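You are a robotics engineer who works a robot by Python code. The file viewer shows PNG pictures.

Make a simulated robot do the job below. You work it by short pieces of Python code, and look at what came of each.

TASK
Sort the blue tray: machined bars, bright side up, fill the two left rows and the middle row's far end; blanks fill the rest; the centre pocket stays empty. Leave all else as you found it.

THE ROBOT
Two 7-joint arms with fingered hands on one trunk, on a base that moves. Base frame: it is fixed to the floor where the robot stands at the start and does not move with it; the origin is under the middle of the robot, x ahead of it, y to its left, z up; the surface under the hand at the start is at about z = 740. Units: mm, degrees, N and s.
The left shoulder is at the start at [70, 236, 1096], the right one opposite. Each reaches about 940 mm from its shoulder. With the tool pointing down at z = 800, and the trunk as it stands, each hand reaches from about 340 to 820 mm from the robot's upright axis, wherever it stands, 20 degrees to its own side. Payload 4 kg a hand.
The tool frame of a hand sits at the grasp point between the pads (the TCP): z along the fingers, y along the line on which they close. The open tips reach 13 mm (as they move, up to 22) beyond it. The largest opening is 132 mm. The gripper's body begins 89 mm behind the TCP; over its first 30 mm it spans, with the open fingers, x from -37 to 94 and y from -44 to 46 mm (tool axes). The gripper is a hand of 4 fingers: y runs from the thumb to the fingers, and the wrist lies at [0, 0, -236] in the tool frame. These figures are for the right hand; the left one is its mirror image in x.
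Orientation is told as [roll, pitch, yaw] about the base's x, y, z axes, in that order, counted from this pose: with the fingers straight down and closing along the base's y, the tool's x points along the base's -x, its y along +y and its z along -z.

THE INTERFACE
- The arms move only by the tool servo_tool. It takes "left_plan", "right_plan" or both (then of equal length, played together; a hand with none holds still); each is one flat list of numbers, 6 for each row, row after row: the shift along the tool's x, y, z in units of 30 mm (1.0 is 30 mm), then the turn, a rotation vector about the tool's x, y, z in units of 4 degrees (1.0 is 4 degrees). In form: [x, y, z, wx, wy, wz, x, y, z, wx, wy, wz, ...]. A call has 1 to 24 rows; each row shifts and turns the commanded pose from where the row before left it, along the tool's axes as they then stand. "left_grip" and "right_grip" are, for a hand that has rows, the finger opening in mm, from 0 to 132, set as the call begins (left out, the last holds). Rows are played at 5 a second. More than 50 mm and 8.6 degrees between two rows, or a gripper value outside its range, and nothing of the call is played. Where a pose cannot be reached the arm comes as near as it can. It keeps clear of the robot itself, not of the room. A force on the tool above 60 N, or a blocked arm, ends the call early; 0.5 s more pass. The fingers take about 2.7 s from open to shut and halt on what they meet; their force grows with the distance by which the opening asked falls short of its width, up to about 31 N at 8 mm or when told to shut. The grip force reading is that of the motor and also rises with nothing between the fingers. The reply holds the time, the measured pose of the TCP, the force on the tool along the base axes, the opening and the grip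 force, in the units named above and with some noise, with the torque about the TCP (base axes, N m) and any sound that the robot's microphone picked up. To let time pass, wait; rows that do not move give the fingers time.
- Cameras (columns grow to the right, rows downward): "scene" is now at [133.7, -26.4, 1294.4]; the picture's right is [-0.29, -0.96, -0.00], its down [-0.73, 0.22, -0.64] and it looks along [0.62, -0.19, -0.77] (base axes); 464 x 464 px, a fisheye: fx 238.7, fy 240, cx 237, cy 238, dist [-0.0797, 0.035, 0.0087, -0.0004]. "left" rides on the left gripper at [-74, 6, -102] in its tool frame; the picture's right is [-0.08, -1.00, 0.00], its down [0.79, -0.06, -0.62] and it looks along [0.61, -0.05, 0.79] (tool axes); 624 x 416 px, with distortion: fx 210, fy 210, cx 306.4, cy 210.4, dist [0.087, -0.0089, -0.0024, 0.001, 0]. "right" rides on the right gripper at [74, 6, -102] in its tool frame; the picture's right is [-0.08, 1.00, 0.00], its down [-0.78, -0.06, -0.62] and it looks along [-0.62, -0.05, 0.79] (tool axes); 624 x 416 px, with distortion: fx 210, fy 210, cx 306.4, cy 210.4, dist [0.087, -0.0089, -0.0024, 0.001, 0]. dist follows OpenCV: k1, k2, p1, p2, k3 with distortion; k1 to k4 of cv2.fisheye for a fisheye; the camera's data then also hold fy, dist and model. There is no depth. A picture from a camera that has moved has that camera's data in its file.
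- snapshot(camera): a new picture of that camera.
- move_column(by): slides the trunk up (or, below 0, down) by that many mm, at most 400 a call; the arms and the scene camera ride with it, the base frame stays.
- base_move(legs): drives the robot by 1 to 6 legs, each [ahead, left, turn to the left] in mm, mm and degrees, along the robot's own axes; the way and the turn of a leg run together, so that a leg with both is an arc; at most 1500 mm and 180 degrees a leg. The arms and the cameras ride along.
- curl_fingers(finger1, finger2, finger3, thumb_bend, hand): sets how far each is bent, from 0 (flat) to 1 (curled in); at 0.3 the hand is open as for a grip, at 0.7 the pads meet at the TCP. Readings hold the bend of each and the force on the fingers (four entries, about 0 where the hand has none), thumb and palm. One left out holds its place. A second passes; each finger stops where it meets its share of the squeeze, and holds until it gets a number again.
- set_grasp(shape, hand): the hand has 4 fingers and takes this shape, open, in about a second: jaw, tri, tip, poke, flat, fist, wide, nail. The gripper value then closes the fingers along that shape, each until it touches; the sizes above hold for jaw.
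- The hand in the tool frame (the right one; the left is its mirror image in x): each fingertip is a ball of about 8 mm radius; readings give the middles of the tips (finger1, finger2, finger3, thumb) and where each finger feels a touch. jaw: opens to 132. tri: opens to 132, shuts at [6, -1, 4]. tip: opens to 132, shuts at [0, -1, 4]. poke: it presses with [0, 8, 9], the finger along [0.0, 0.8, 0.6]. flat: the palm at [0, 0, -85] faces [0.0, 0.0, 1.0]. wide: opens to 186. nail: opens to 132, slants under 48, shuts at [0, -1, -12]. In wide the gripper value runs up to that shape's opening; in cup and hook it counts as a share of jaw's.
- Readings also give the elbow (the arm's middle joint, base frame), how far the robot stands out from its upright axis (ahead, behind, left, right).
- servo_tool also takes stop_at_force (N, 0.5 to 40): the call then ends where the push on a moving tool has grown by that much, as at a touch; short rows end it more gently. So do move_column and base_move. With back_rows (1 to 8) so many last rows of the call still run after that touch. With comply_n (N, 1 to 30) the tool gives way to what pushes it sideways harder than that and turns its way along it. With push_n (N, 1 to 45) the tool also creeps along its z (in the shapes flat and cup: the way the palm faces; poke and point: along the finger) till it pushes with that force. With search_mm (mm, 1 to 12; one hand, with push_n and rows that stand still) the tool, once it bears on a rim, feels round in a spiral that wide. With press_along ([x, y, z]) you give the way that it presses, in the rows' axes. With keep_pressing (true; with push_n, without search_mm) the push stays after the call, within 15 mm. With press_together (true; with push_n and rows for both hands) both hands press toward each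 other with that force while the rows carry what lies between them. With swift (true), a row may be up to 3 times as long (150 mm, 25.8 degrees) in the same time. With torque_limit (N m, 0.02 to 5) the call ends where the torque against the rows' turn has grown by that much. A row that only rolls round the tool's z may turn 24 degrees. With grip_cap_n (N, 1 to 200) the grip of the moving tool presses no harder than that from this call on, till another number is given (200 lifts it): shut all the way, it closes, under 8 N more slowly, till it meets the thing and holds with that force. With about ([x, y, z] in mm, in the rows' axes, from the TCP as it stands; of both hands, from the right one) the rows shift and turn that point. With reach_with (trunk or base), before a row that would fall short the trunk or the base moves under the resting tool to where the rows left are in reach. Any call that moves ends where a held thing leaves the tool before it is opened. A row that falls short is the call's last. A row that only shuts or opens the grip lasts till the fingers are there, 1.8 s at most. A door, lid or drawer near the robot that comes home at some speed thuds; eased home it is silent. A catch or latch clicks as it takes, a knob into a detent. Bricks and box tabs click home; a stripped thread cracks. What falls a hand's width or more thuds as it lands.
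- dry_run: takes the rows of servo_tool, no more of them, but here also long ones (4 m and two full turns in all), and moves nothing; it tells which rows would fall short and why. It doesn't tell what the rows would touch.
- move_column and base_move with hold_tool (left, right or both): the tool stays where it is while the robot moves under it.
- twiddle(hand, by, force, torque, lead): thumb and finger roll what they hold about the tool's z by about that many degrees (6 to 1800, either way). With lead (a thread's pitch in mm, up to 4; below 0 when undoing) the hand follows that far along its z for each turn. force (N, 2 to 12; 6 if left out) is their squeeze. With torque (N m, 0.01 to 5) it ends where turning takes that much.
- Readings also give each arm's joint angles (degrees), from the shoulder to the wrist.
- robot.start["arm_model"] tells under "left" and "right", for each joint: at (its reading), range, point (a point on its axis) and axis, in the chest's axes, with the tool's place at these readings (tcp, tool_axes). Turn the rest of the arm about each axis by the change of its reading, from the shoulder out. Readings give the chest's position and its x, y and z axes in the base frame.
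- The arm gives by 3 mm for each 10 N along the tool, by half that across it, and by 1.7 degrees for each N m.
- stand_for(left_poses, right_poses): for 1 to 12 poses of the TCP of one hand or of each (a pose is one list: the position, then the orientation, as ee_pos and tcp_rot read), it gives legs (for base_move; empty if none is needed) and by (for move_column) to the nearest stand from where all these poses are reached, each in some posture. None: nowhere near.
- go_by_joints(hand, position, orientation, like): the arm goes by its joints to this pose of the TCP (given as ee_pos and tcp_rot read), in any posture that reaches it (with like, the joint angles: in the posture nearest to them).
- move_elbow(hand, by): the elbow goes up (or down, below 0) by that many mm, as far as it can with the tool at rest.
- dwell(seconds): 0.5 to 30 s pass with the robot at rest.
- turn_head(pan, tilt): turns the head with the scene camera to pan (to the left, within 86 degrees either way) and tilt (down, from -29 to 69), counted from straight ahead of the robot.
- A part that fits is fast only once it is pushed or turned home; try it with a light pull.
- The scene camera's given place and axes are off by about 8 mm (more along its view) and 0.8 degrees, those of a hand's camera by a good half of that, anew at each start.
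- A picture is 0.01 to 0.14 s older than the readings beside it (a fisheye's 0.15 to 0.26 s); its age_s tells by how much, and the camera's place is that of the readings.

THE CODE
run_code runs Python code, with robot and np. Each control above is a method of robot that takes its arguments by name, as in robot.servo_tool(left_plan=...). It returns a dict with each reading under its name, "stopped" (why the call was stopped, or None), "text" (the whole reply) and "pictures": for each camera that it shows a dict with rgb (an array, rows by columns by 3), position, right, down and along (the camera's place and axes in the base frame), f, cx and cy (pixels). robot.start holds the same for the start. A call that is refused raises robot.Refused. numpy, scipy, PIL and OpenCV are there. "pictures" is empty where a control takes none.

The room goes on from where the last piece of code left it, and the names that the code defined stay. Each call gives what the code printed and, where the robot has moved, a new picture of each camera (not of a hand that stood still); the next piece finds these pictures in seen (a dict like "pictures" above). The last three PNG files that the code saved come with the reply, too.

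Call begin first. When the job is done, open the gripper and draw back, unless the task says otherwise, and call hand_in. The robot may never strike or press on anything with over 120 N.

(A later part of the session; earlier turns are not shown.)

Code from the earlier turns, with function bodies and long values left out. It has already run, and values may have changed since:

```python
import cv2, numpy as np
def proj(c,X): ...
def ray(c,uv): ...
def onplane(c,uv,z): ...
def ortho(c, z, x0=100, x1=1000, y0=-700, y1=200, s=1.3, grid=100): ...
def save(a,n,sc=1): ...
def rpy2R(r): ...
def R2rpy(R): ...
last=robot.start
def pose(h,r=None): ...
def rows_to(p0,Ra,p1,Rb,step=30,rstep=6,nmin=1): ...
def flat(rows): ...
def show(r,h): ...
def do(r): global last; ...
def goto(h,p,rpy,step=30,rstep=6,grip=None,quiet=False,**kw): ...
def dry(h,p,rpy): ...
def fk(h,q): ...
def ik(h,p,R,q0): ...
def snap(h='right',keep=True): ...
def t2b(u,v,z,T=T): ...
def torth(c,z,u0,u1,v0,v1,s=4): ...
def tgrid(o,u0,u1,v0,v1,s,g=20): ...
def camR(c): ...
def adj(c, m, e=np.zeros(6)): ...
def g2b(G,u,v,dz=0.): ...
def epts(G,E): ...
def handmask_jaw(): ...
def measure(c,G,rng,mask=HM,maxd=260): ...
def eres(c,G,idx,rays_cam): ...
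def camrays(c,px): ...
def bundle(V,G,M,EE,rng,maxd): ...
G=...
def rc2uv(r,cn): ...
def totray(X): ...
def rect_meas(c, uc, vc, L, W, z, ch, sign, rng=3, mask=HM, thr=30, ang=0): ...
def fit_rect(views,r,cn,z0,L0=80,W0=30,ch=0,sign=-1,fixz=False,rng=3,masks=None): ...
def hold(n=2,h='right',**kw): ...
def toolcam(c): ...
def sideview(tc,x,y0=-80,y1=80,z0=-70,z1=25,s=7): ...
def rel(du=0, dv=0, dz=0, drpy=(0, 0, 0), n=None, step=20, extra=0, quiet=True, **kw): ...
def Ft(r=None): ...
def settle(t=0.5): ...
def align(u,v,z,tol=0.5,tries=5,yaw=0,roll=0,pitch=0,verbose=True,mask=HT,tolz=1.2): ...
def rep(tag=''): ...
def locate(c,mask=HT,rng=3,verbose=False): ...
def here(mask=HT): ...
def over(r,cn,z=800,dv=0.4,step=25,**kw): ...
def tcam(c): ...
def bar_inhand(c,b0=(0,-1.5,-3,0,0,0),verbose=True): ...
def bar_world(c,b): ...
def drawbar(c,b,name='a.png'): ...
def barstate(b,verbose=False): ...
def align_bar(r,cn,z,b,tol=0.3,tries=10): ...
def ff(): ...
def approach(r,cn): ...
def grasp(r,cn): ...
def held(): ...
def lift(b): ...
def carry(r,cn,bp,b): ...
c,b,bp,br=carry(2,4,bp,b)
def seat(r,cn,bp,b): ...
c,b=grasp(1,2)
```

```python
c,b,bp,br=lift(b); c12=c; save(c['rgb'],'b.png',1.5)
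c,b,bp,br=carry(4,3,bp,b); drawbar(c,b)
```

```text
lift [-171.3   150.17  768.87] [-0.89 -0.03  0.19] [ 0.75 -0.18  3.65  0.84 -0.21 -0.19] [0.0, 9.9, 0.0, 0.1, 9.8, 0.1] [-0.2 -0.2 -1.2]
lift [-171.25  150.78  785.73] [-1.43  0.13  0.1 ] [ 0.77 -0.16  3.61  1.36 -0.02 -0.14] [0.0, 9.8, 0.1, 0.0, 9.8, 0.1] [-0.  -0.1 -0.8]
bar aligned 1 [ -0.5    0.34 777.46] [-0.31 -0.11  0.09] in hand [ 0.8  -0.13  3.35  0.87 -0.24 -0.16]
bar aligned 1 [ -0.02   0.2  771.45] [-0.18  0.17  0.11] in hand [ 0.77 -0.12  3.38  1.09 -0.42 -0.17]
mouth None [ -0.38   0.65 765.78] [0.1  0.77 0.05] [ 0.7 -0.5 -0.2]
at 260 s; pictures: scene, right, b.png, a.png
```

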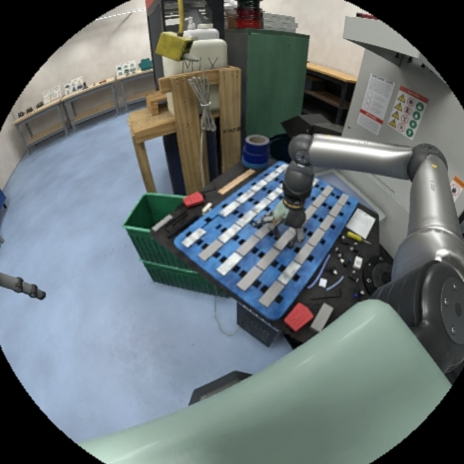

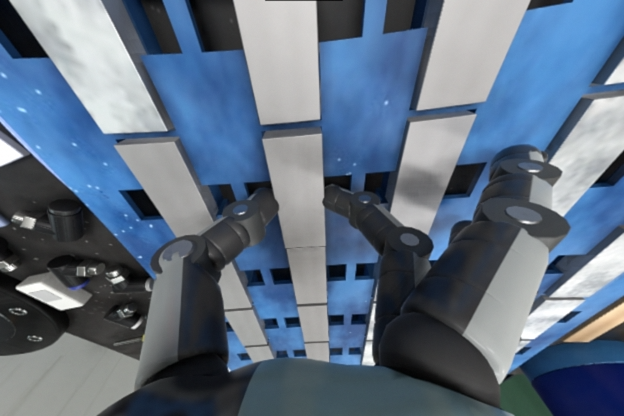

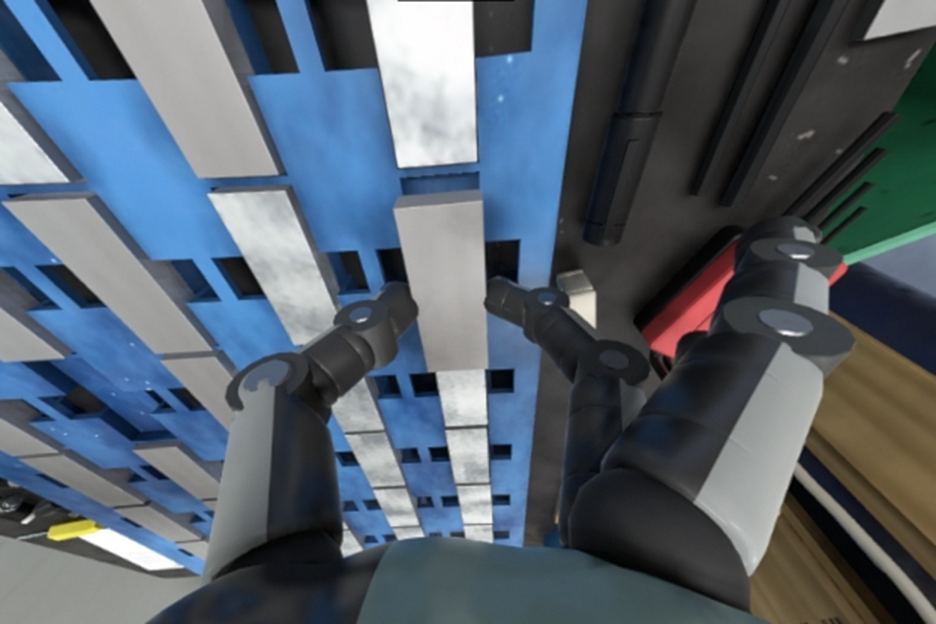

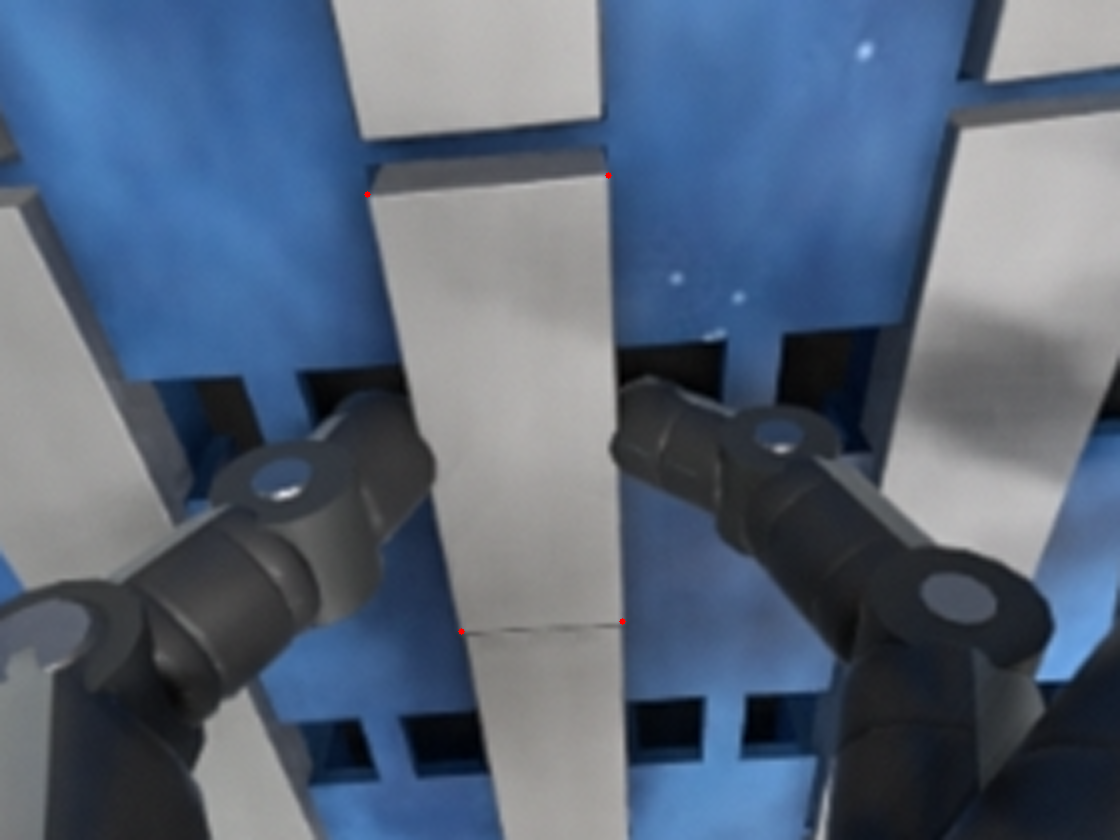

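```python
c=seat(4,3,bp,b); save(c['rgb'],'b.png',1.5)
print(dry('right',t2b(*rc2uv(5,2),795),[0,0,G[2]])[:150])
c,b=grasp(5,2); drawbar(c,b); print(last['right_joint angles'])
```

```text
seated None [  0.17   0.45 761.22] [ 0.44 -0.07  0.07] [ 1.2 -0.5 -0.6]
open None [-84.6 -74.7 765.7] [-85.31 -74.67 766.09] [ 1.    0.61 -0.05] [-0.1 -0.7  4.2] [0.1, 3.2, 0.0, 0.0, 2.4, 0.1] 114.7
up None [-84.2 -75.6 790.7] [-85.04 -75.04 790.15] [ 0.93  0.53 -0.07] [-0.  -0.1 -0.3] [0.1, 0.0, 0.1, 0.0, 0.0, 0.0] 117.3
bar [ 0.51  0.03 29.25  1.49 -0.79 -0.24] n [ 9  9 13 13] med 0.09
left at [  0.11   0.37 760.91] [-0.57 -0.26  0.17]
every row is in reach
right fingertips at the last pose, as now bent (base frame): [[536.0, -125.0, 807.0], [470.0, -173.0, 789.0], [552.0, -168.0, 80
aligned 1 [-172.07 -149.39  778.55] [-0.22 -0.13 -0.1 ]
down None [-171.3 -149.7  766.5] [-171.83 -149.46  766.47] [-0.06 -0.13 -0.12] [-0.2 -0.2  3.4] [0.0, 2.6, 0.0, 0.0, 2.4, 0.0] 32.3
29.5 None [-171.7 -151.9  766.2] [-172.03 -149.91  765.97] [-0.19 -0.11 -0.12] [ 0.1 -0.8 -0.5] [0.1, 1.6, 0.0, 0.1, 0.3, 0.0] 28.8
deeper None [-172.6 -150.4  765.8] [-172.25 -149.73  764.99] [-0.03 -0.15 -0.13] [ 0.3 -1.   3.3] [0.0, 3.7, 0.0, 0.0, 1.0, 0.0] 30.2
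closed None [-171.8 -149.4  763.6] [-172.34 -148.45  764.54] [ 0.15 -0.11 -0.13] [-1.1  2.5  0.9] [2.6, 9.5, 2.5, 0.1, 11.6, 0.1] 27.4
spare off None [-171.1 -150.2  764.2] [-172.14 -149.69  764.03] [-0.13 -0.14 -0.12] [ 0.2 -0.5  2.5] [0.0, 10.1, 0.1, 0.1, 10.6, 0.0] 108.8
[None, [0.3, 15.0, 5.6], None, [0.0, -16.4, 3.1]]
bar [-0.28 -0.17  3.21  0.46 -0.01 -0.02] n [ 9  9 13 13] med 0.03
bar [ -0.01  -0.04 760.82] [-0.59 -0.15 -0.1 ]
[102.2, 73.9, -117.2, 131.5, -76.3, -7.7, 126.2]
at 281 s; pictures: scene, right, b.png, a.png
```

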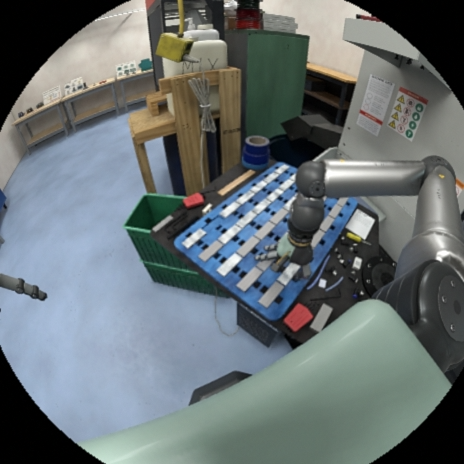

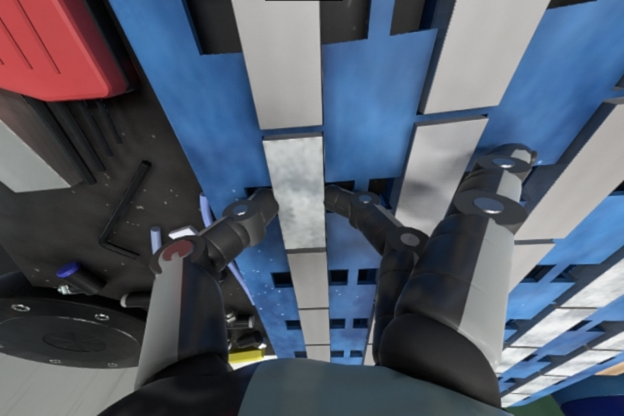

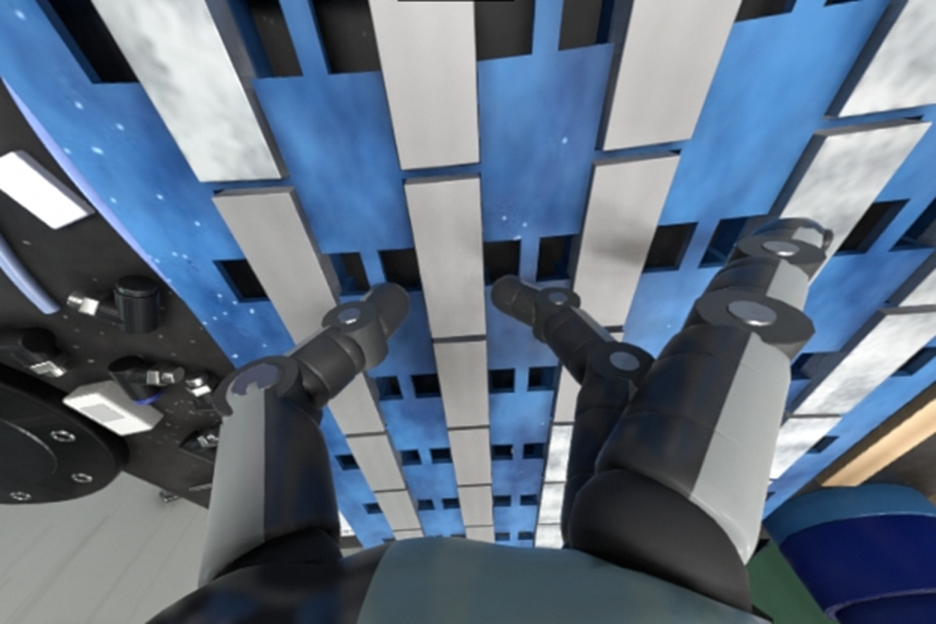

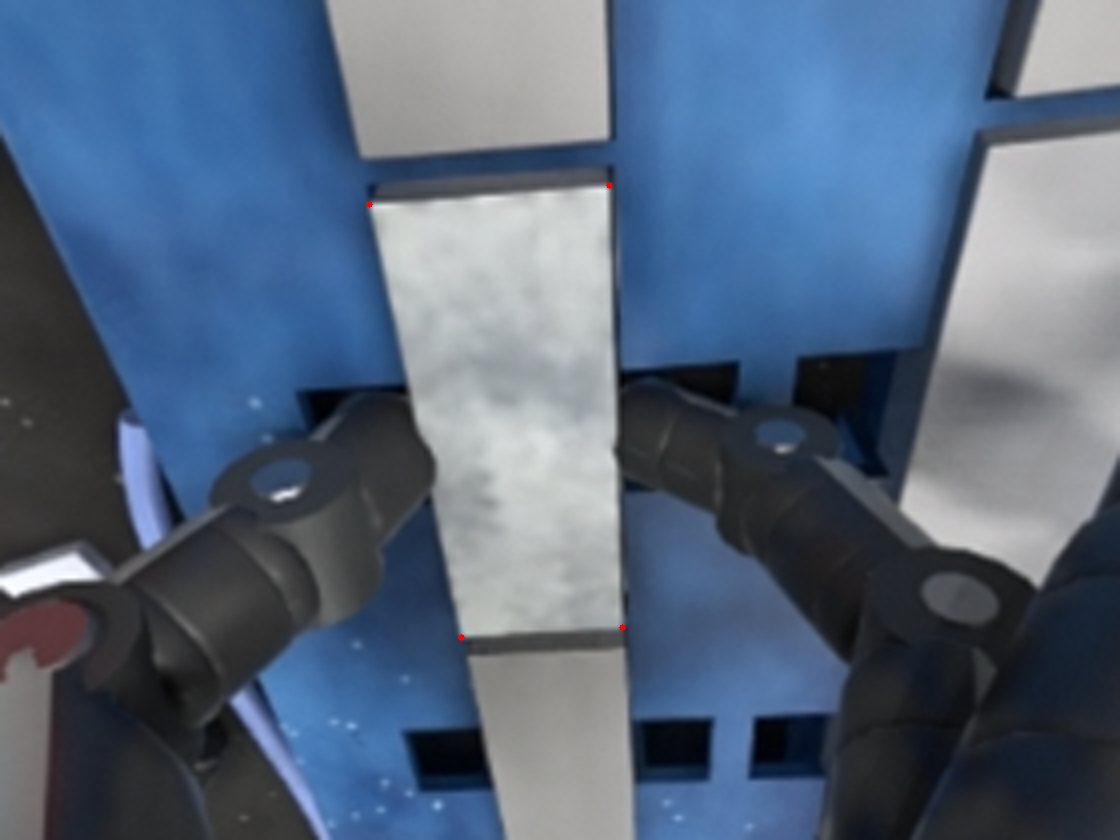

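```python
print(last['right_fingertips'],last['right_bend'])
c,b,bp,br=lift(b); print(last['right_fingertips'])
c,b,bp,br=carry(1,2,bp,b); drawbar(c,b); print(last['right_fingertips'],ff())
```

```text
[[23.1, 97.6, -8.3], [0.3, 19.1, 4.7], [-22.5, 97.5, -8.2], [0.5, -22.7, 3.0]] [0.05, 0.63, 0.04, 0.61]
lift [-171.63 -150.12  770.07] [-1.46  0.16 -0.17] [-0.25 -0.1   3.47  1.25  0.22  0.05] [0.1, 10.0, 0.0, 0.1, 10.0, 0.1] [ 0.1 -0.5  0. ]
lift [-171.56 -150.56  786.3 ] [-1.31  0.24 -0.25] [-0.12 -0.    3.21  1.1   0.46  0.09] [0.0, 9.9, 0.0, 0.0, 10.0, 0.0] [-0.1 -0.6 -0.9]
[[23.1, 97.6, -8.3], [0.4, 20.3, 5.1], [-22.5, 97.5, -8.2], [0.5, -22.7, 3.0]]
bar aligned 3 [ -0.06   0.84 777.02] [ 0.36 -0.25 -0.15] in hand [-0.23 -0.05  3.61  1.13  0.67  0.09]
bar aligned 1 [ -0.21  -0.28 770.99] [ 0.14  0.02 -0.07] in hand [-0.24 -0.05  3.53  0.93  0.5   0.01]
mouth None [ -0.     0.24 766.21] [ 0.05 -0.06 -0.13] [-1.2 -0.5 -0.5]
[[23.2, 99.5, -10.1], [0.4, 20.3, 5.1], [-23.6, 101.4, -10.5], [0.5, -22.7, 3.0]] [0.0, 10.0, 0.0, 0.0, 10.0, 0.0]
at 297 s; pictures: scene, right, a.png
```

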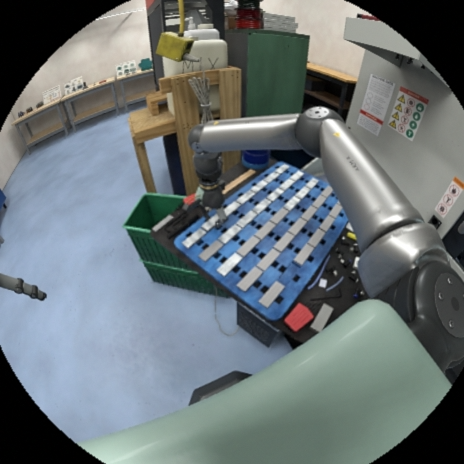

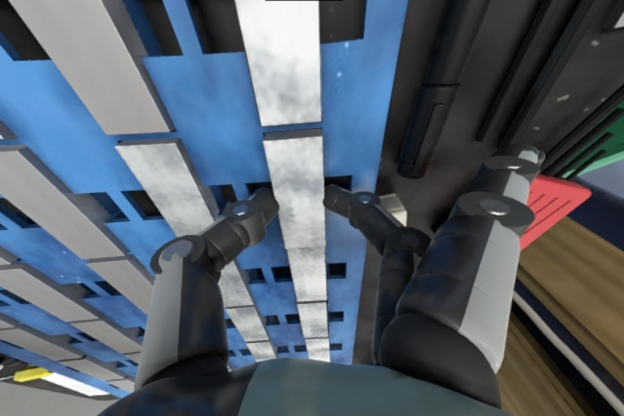

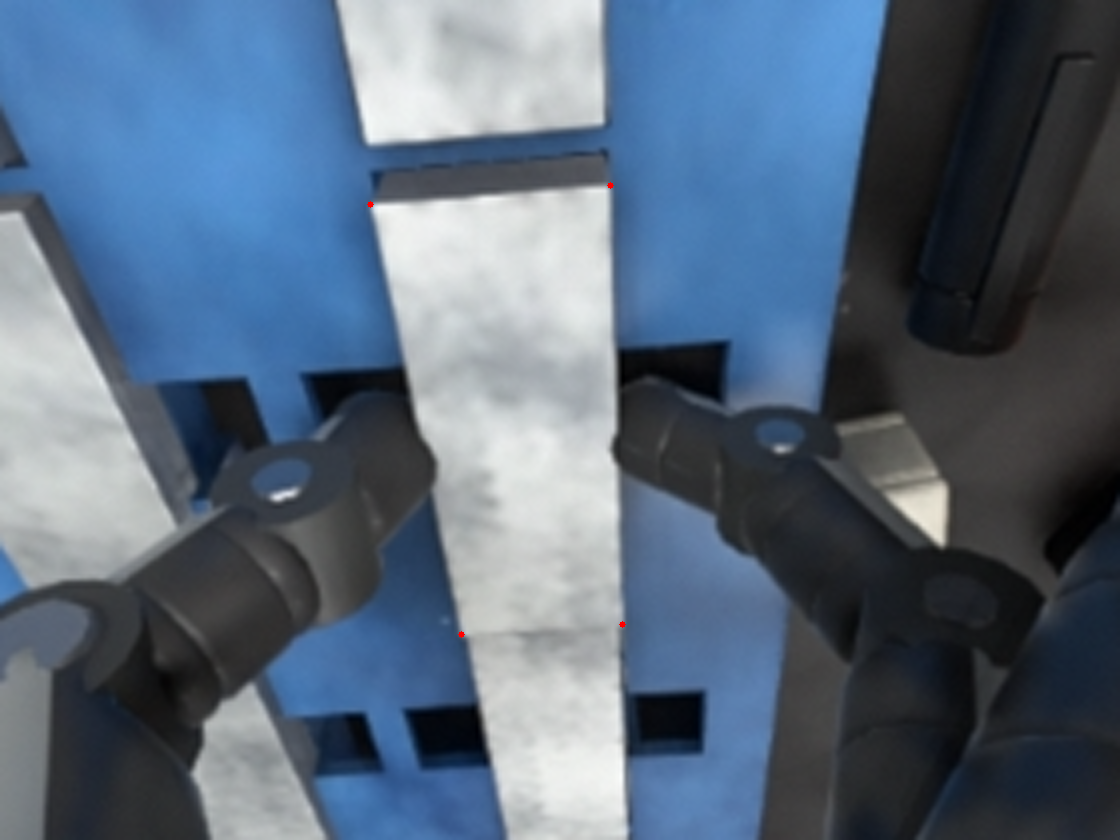

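```python
c=seat(1,2,bp,b); save(c['rgb'],'b.png',1.5)
c,b=grasp(2,1); drawbar(c,b); print(last['right_joint angles'])
```

```text
seated None [ -0.05  -0.66 761.11] [ 0.07 -0.11 -0.14] [ 0.  -0.2  0.4]
open None [-170.4  149.9  765.7] [-172.39  149.52  765.59] [ 1.15 -0.5  -0.06] [-0.5  1.6  1. ] [0.1, 0.7, 0.0, 0.1, 2.1, 0.0] 112.3
up None [-171.7  149.1  786.7] [-172.    149.4   787.38] [ 1.09 -0.55 -0.07] [-0.1 -0.7  0. ] [0.0, 0.0, 0.1, 0.0, 0.0, 0.0] 119.4
bar [ 0.02  0.24 26.57  0.82  0.24  0.04] n [ 9  9 13 13] med 0.01
left at [  0.08   0.32 760.82] [ 0.27 -0.32 -0.11]
aligned 1 [-257.53   75.03  778.35] [-0.09 -0.29 -0.08]
down None [-257.9   74.3  767.7] [-258.54   75.1   767.02] [-0.06 -0.26 -0.05] [0.4 0.6 2.7] [0.1, 1.4, 0.0, 0.0, 1.0, 0.0] 34.1
29.5 None [-258.1   73.4  767.8] [-258.41   75.2   766.49] [-0.09 -0.23 -0.1 ] [-0.1 -0.4  0.7] [0.1, 0.1, 0.0, 0.1, 0.1, 0.0] 30.3
deeper None [-258.3   73.3  764.5] [-258.11   74.64  764.99] [-0.05 -0.25 -0.09] [ 0.1 -0.6  2.6] [0.0, 2.3, 0.0, 0.1, 1.2, 0.0] 28.1
closed None [-258.1   74.9  765.1] [-258.13   75.65  764.64] [ 0.17 -0.29 -0.09] [-0.2  2.5  0.2] [1.8, 7.4, 3.0, 0.1, 9.8, 0.0] 26.1
spare off None [-258.1   73.7  765.3] [-258.13   74.77  764.48] [-0.11 -0.27 -0.1 ] [-0.3 -0.3  1. ] [0.0, 8.1, 0.1, 0.1, 8.5, 0.0] 107.8
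[None, [0.5, 14.4, 5.2], None, [0.6, -15.0, 4.5]]
bar [-0.32  0.83  3.66 -0.29  0.05 -0.12] n [ 9  9 13 13] med 0.06
bar [ -0.02   0.67 760.82] [ 0.18 -0.22  0.02]
[101.1, 32.4, -116.5, 97.3, -68.6, 6.4, 134.4]
at 317 s; pictures: scene, right, b.png, a.png
```

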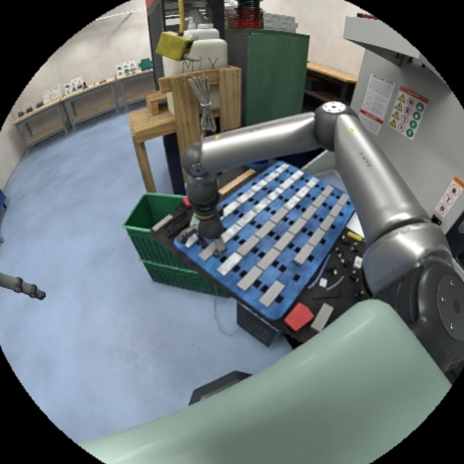

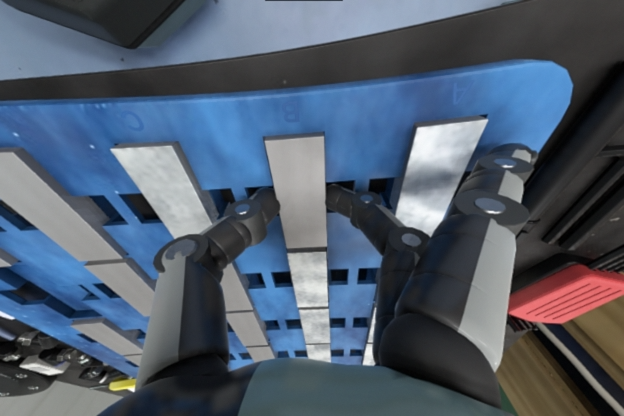

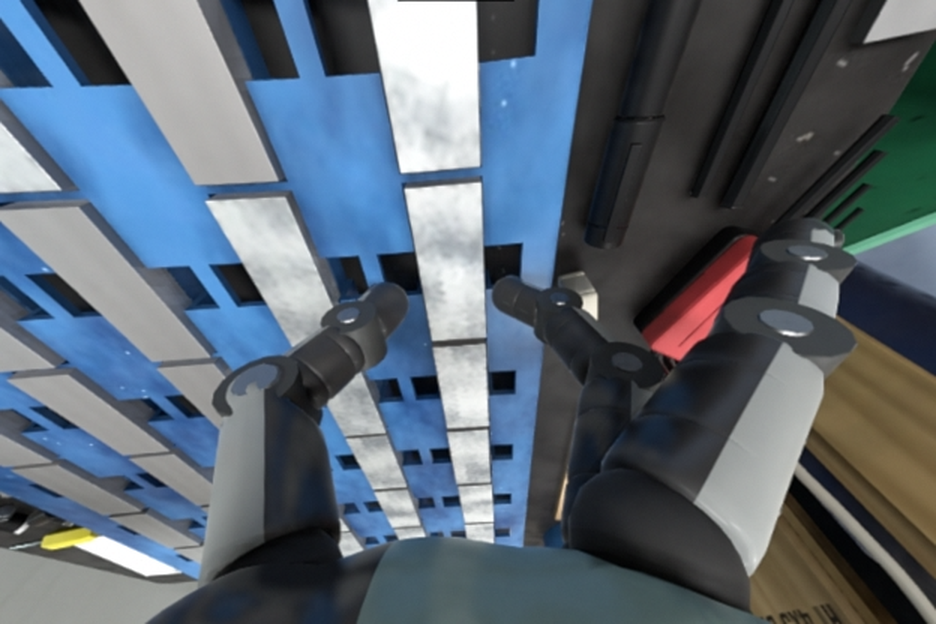

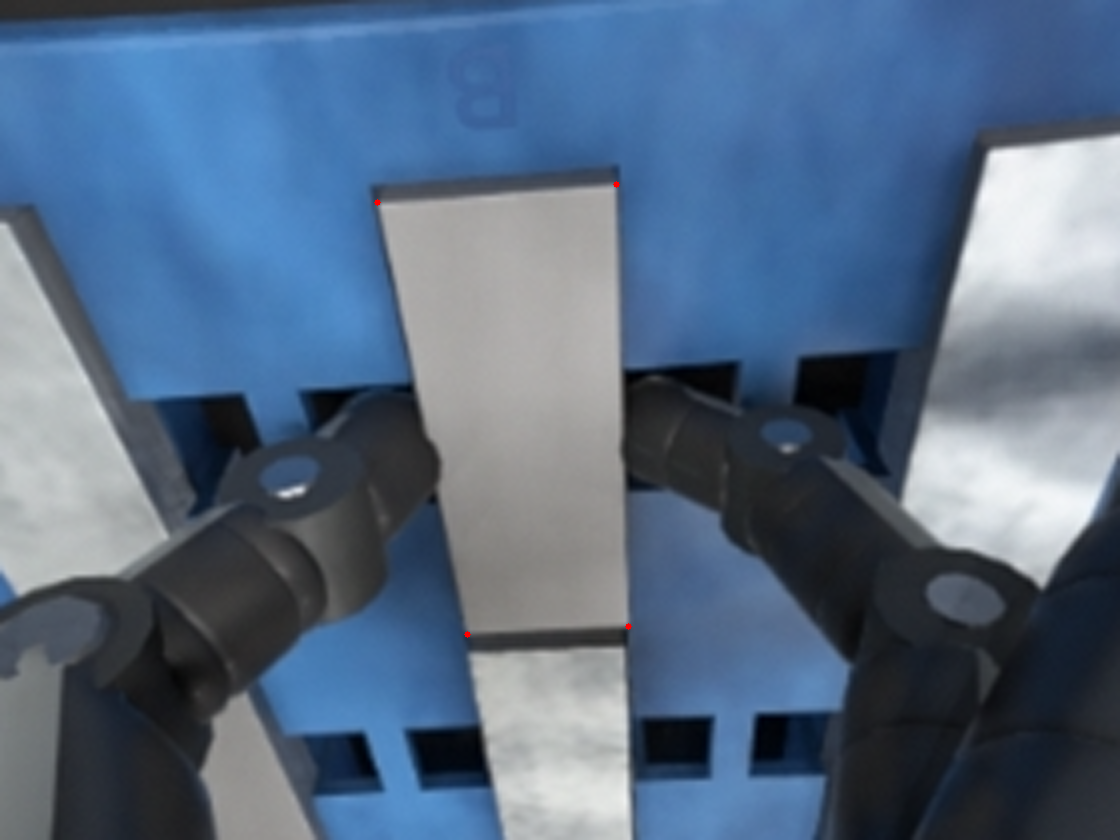

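```python
c,b,bp,br=lift(b)
c,b,bp,br=carry(5,2,bp,b); drawbar(c,b); print(ff())
```

```text
lift [-258.43   76.3   770.05] [-0.4  -0.46  0.07] [-0.24  0.94  3.4   0.29 -0.19 -0.17] [0.0, 8.2, 0.0, 0.0, 8.1, 0.1] [ 0.5 -0.2 -1.3]
lift [-257.88   75.88  786.98] [-0.59 -0.08  0.04] [-0.16  0.95  3.44  0.48  0.21 -0.14] [0.0, 8.2, 0.0, 0.0, 8.2, 0.0] [ 0.3  0.9 -0.5]
bar aligned 1 [  0.93   0.1  776.93] [-0.53 -0.52  0.09] in hand [-0.29  0.96  3.38  0.72  0.02 -0.17]
bar aligned 7 [  0.04  -0.09 771.48] [ 0.04 -0.11 -0.06] in hand [-0.1   1.02  3.02  0.46  0.14 -0.11]
mouth None [ -0.65   0.2  765.8 ] [-0.34  0.6  -0.13] [ 0.9 -0.4 -1.7]
[0.1, 8.2, 0.1, 0.1, 8.2, 0.0]
at 336 s; pictures: scene, right, a.png
```

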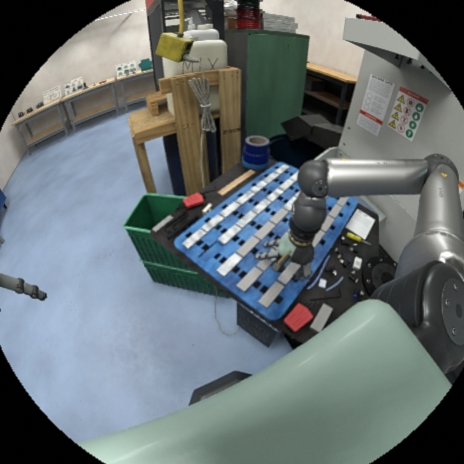

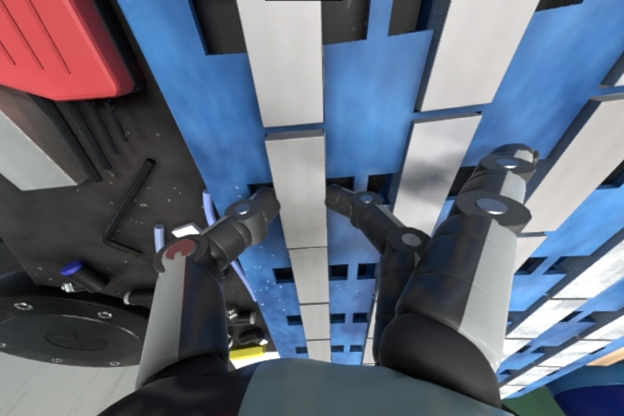

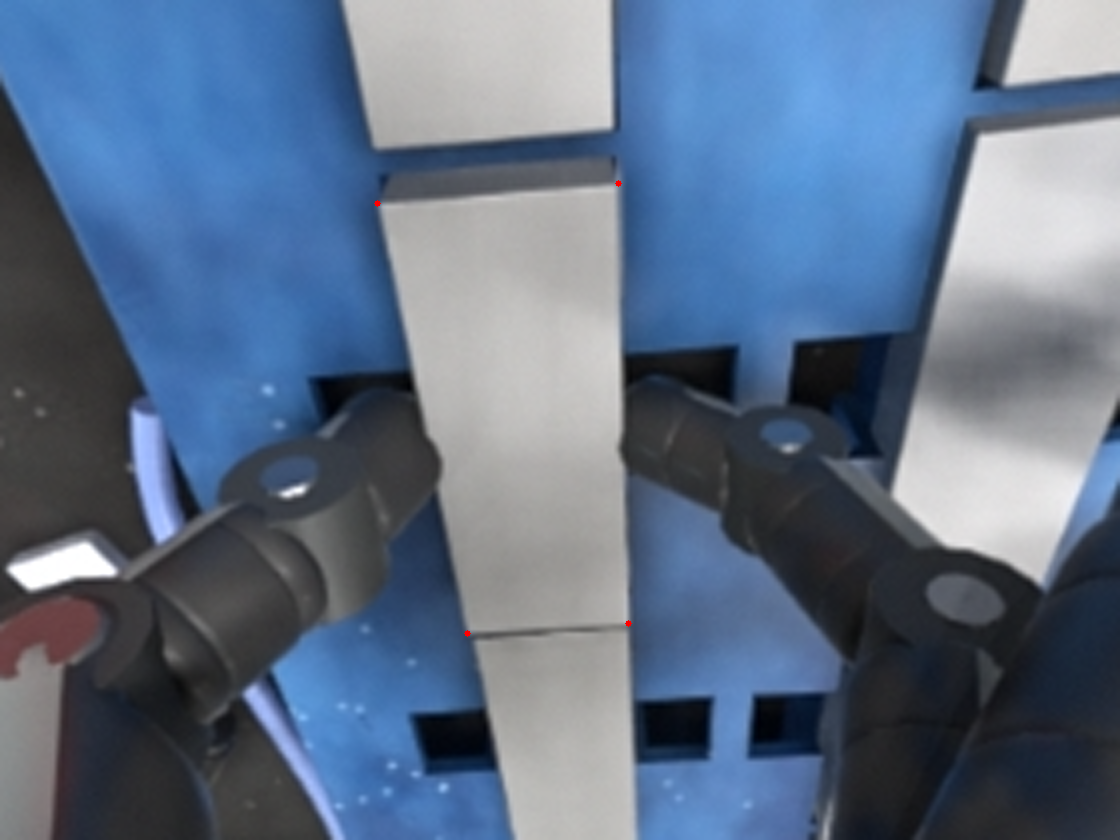

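```python
c=seat(5,2,bp,b); save(c['rgb'],'b.png',1.5)
c,b=grasp(3,1); drawbar(c,b); print(last['right_joint angles'])
```

```text
seated None [  0.11   0.66 761.27] [-0.11  0.13 -0.16] [-0.2 -1.   2.5]
open None [-171.2 -149.5  764.5] [-171.8  -148.67  764.88] [ 0.75 -0.33 -0.15] [0.3 2.2 2.9] [0.0, 4.1, 0.0, 0.0, 6.1, 0.0] 112.6
up None [-170.  -150.5  792.4] [-171.58 -149.76  791.72] [ 0.48 -0.35 -0.2 ] [-0.2 -0.2 -0.5] [0.0, 0.1, 0.0, 0.0, 0.0, 0.1] 116.4
bar [ 0.01 -0.61 30.79  0.24  0.21 -0.02] n [ 9  9 13 13] med 0.06
left at [  0.44  -0.29 760.92] [ 0.23 -0.14 -0.18]
aligned 1 [-257.84    0.77  778.1 ] [0.08 0.27 0.39]
down None [-256.5   -0.7  767.3] [-257.08    0.11  766.33] [0.16 0.29 0.36] [-1.2  0.4  2.4] [0.0, 2.5, 0.0, 0.0, 2.8, 0.1] 33.3
29.5 None [-256.9    0.1  765.8] [-257.05   -0.04  765.52] [0.06 0.26 0.37] [0.3 0.3 0.8] [0.0, 0.7, 0.1, 0.0, 1.0, 0.1] 29.6
closed None [-256.8    0.3  765.7] [-257.     -0.03  765.38] [0.39 0.2  0.41] [-0.5  0.3  1.3] [0.0, 6.9, 1.6, 0.0, 6.6, 0.0] 25.6
spare off None [-256.8   -0.1  765.6] [-257.1    -0.4   765.37] [0.17 0.34 0.43] [0.6 0.7 1.3] [0.0, 6.3, 0.0, 0.0, 5.9, 0.0] 108.3
[None, [-0.3, 14.9, 4.6], None, [-0.1, -15.7, 4.2]]
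bar [ 0.67  0.84  4.53  0.57 -0.57  0.03] n [ 9  9 13 13] med 0.08
bar [ -0.03   0.45 760.85] [-0.39 -0.23  0.4 ]
[100.4, 42.9, -114.9, 113.5, -70.4, -0.1, 138.8]
at 356 s; pictures: scene, right, b.png, a.png
```

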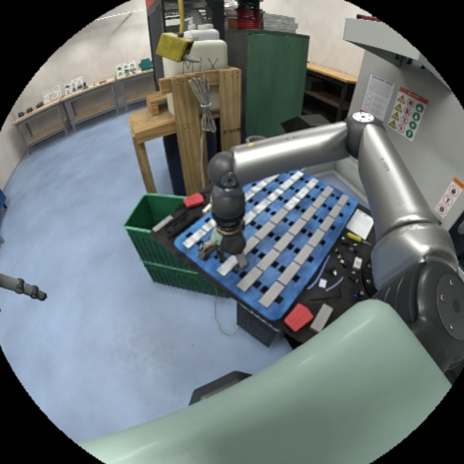

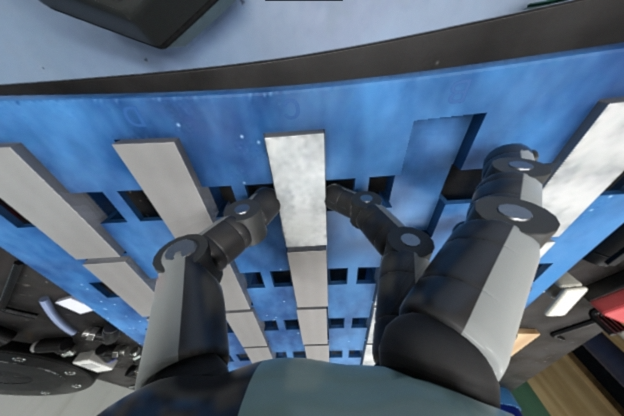

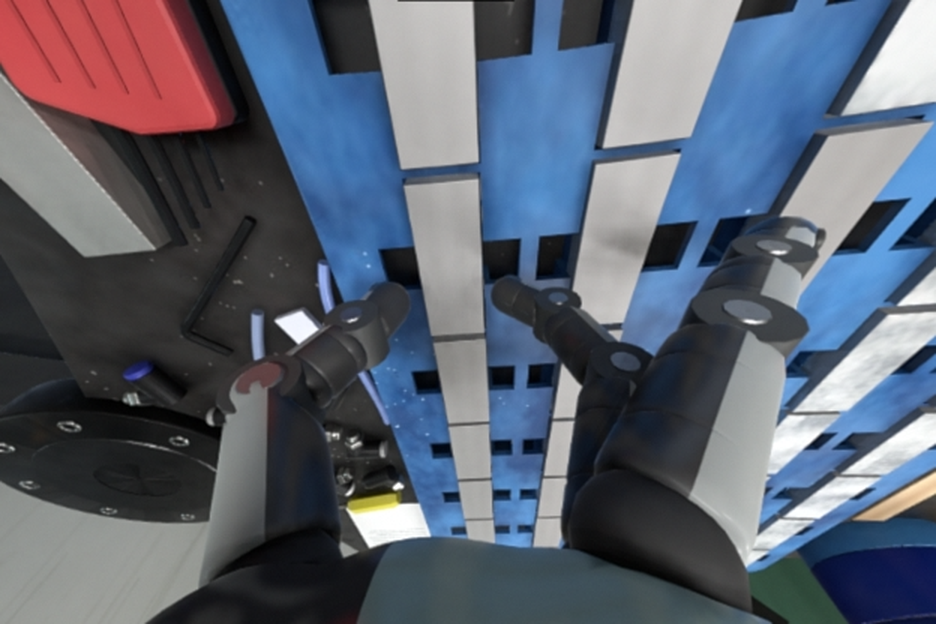

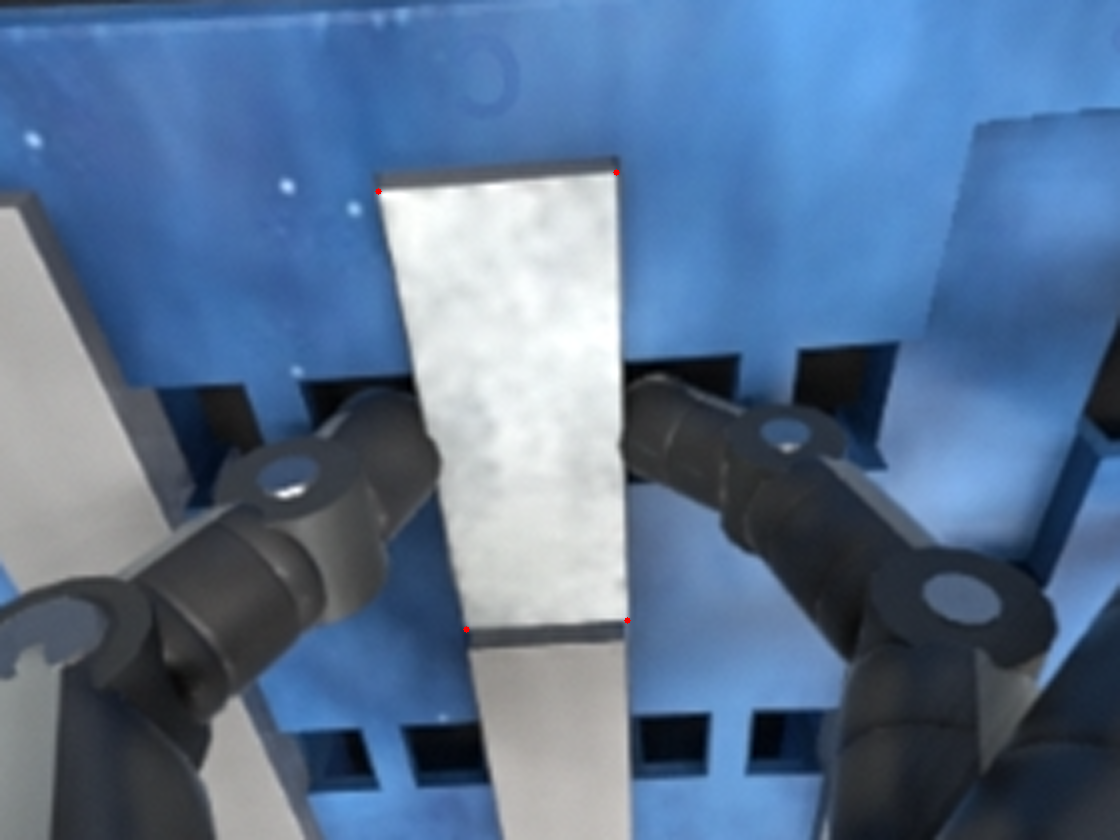

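```python
c,b,bp,br=lift(b)
c,b,bp,br=carry(2,1,bp,b); drawbar(c,b); print(ff())
```

```text
lift [-257.6     0.42  769.67] [-1.09 -0.01  0.35] [ 0.91  0.91  4.52  1.14 -0.29 -0.  ] [0.1, 6.0, 0.0, 0.0, 5.9, 0.1] [-0.7  0.6 -0.7]
lift [-257.79    0.42  785.83] [-1.3  -0.06  0.36] [ 0.87  0.9   4.63  1.32 -0.31 -0.02] [0.0, 5.8, 0.1, 0.0, 5.9, 0.0] [-0.2  0.5 -0.7]
bar aligned 1 [  0.09  -0.34 777.37] [-1.12  0.29 -0.14] in hand [ 0.84  0.91  4.85  1.5  -0.31 -0.01]
bar aligned 6 [ -0.01  -0.17 770.68] [-0.05  0.08 -0.14] in hand [ 0.86  0.92  4.76  1.51 -0.34 -0.02]
mouth None [ -0.08  -0.29 766.51] [ 0.27  0.11 -0.18] [-1.2 -0.2 -0.9]
[0.0, 5.9, 0.1, 0.1, 5.9, 0.0]
at 371 s; pictures: scene, right, a.png
```

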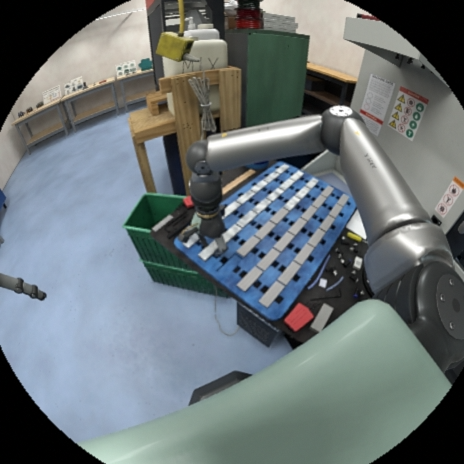

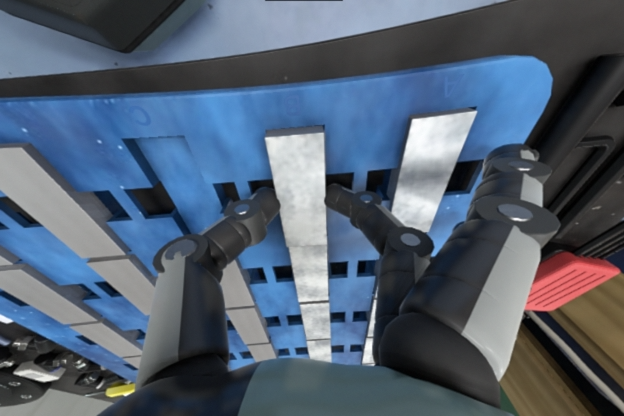

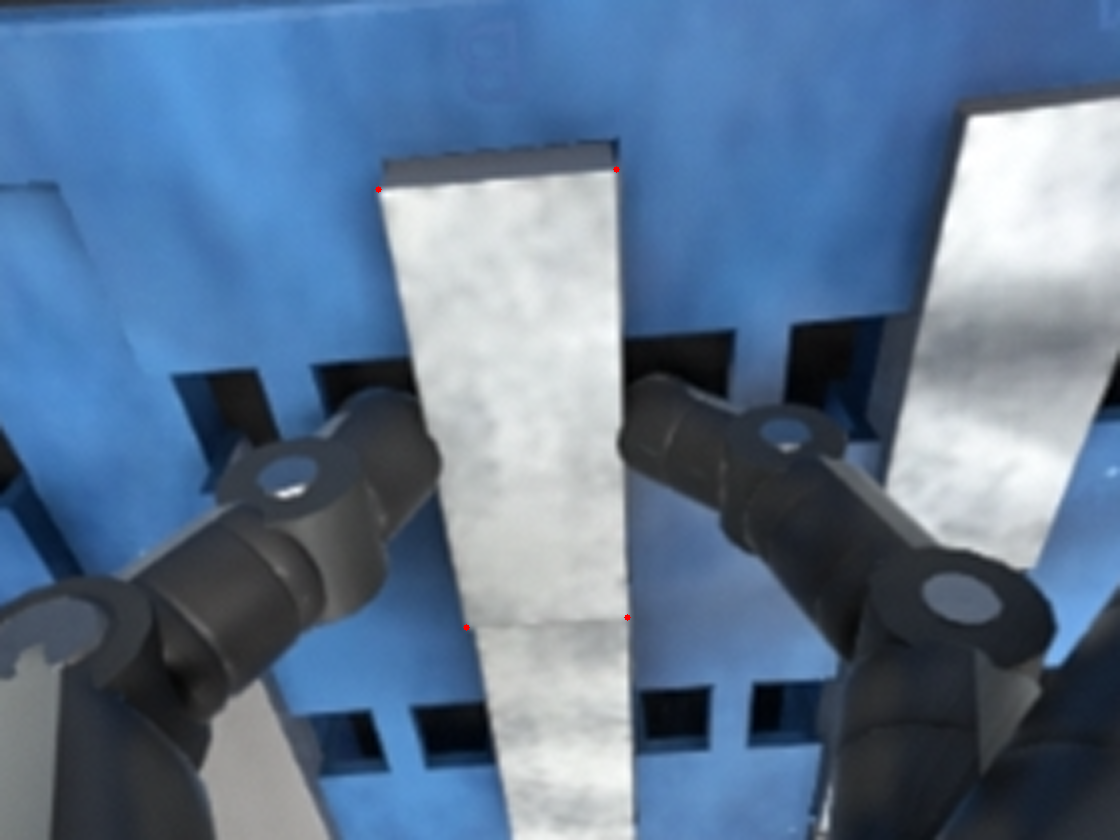

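```python
c=seat(2,1,bp,b); save(c['rgb'],'b.png',1.5)
c,b=grasp(3,4); drawbar(c,b)
```

```text
seated None [ -0.18  -0.11 760.83] [ 0.07 -0.23 -0.08] [0.3 0.5 0. ]
open None [-257.    74.8  767.4] [-257.51   75.8   767.36] [ 1.6   0.5  -0.15] [1.1 3.3 5.1] [0.1, 1.8, 0.1, 0.0, 5.1, 0.0] 118.2
up None [-256.5   73.   791. ] [-256.99   73.57  790.77] [ 1.51  0.45 -0.14] [1.1 0.1 0.2] [0.1, 0.1, 0.0, 0.0, 0.0, 0.0] 119.4
bar [ 0.78  0.74 30.2   1.1  -0.7   0.05] n [ 9  9 13 13] med 0.04
left at [ -0.23   0.2  760.61] [ 0.41 -0.26 -0.2 ]
aligned 2 [ -0.12   0.22 779.42] [ 0.07  0.13 -0.06]
down None [  1.   -0.2 766.6] [ -0.39   0.42 766.5 ] [ 0.23  0.17 -0.04] [-0.4 -0.6  3.1] [0.0, 3.5, 0.0, 0.1, 1.5, 0.0] 32.6
29.5 None [  0.8  -0.8 765.7] [ -0.02   0.05 765.35] [ 0.12  0.18 -0.04] [-0.4 -0.5  0. ] [0.1, 0.3, 0.2, 0.0, 0.8, 0.1] 31.6
closed None [ -0.4   0.3 766.4] [ -0.1    1.22 766.41] [ 0.69  0.15 -0.04] [0.4 1.6 2.3] [2.5, 8.2, 2.4, 0.0, 9.8, 0.0] 26.4
spare off None [ -0.1  -1.  765.9] [  0.01  -0.12 765.41] [ 0.1   0.23 -0.05] [ 0.4 -0.8  0.3] [0.0, 8.5, 0.1, 0.0, 9.1, 0.0] 114.2
[None, [0.0, 14.3, 5.3], None, [-0.3, -15.6, 3.5]]
bar [-0.3  -0.15  4.07  0.07 -0.24 -0.01] n [ 9  9 13 13] med 0.03
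bar [  0.29  -0.26 761.34] [ 0.03 -0.01 -0.04]
at 393 s; pictures: scene, right, b.png, a.png
```

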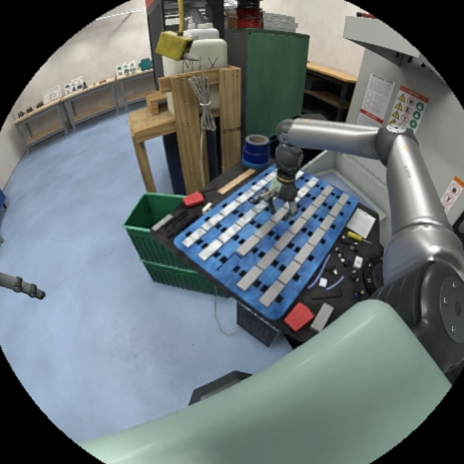

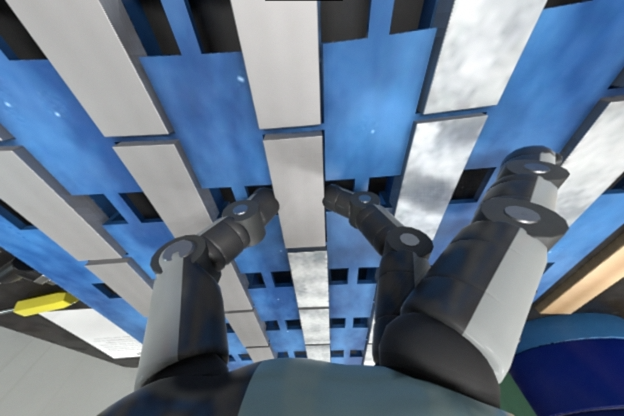

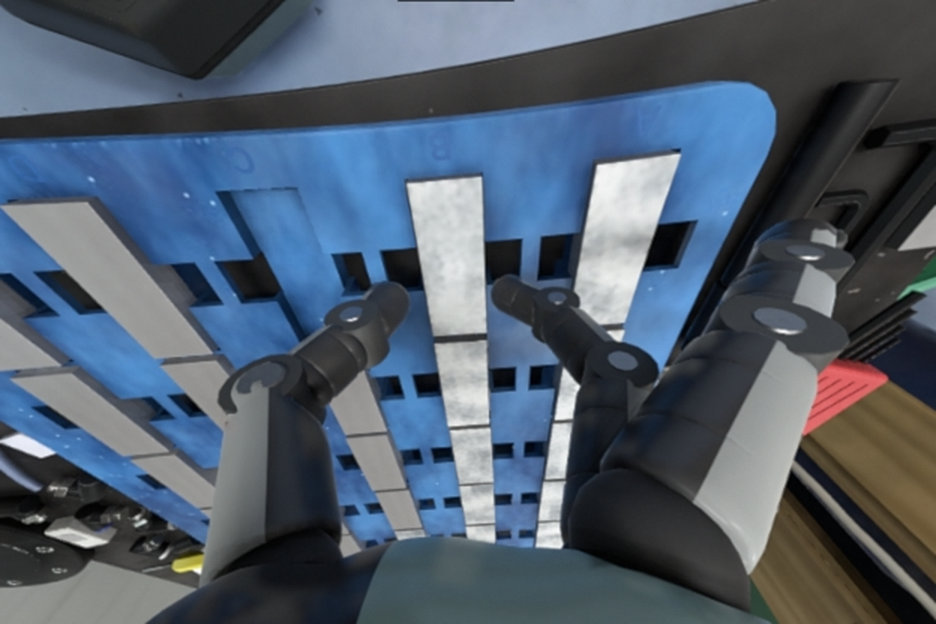

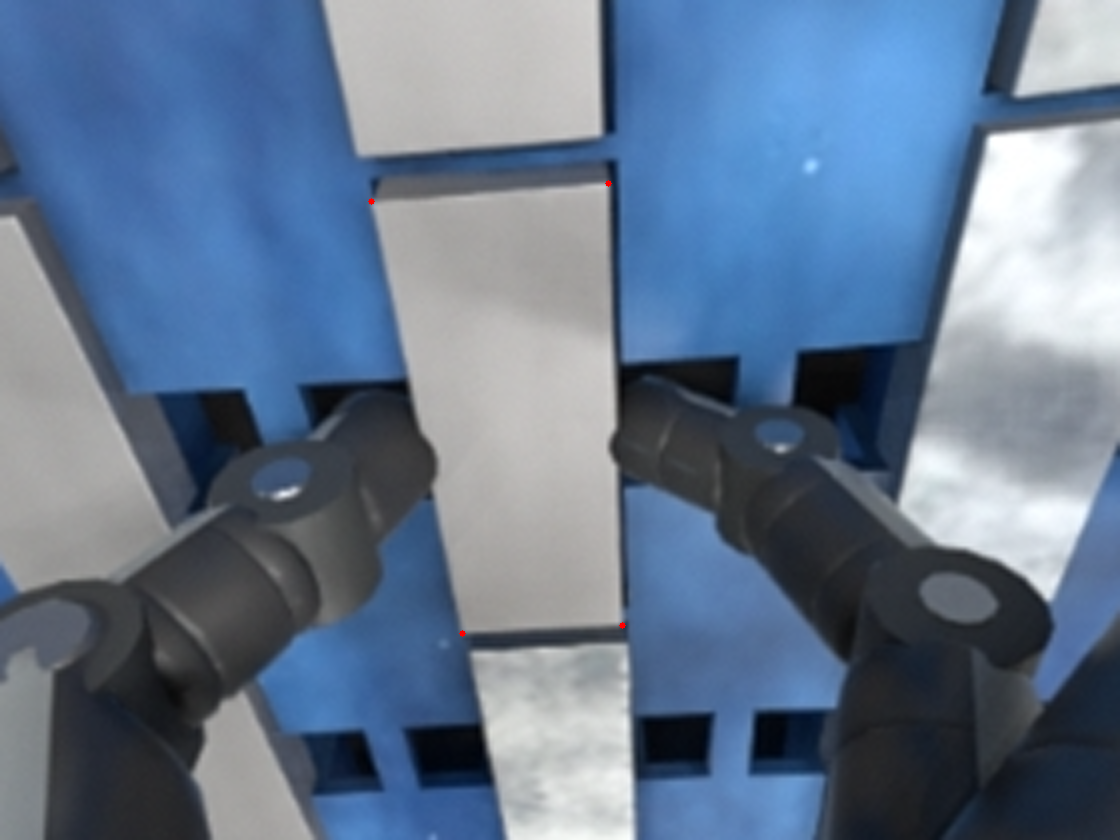

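```python
c,b,bp,br=lift(b)
c,b,bp,br=carry(3,1,bp,b); drawbar(c,b); print(ff())
```

```text
lift [  0.04   0.22 769.51] [-0.92  0.15 -0.04] [-0.2  -0.07  4.19  0.97  0.01 -0.02] [0.0, 8.5, 0.0, 0.1, 8.7, 0.0] [ 0.1  0.8 -1. ]
lift [ -0.26   0.08 786.81] [-1.52  0.04 -0.06] [-0.23 -0.05  4.23  1.57 -0.1  -0.02] [0.0, 8.7, 0.0, 0.0, 8.6, 0.1] [ 0.2  1.  -0.7]
bar aligned 3 [  0.38  -0.43 777.52] [ 0.17 -0.12 -0.09] in hand [-0.1  -0.01  3.92  0.72  0.23  0.02]
bar aligned 1 [  0.23   0.11 770.39] [-0.13 -0.53 -0.04] in hand [-0.27 -0.06  4.18  1.03 -0.2  -0.02]
mouth None [ -0.22   0.58 766.62] [-0.43 -0.41 -0.02] [ 0.3  0.4 -0.7]
[0.0, 8.5, 0.1, 0.0, 8.4, 0.1]
at 408 s; pictures: scene, right, a.png
```

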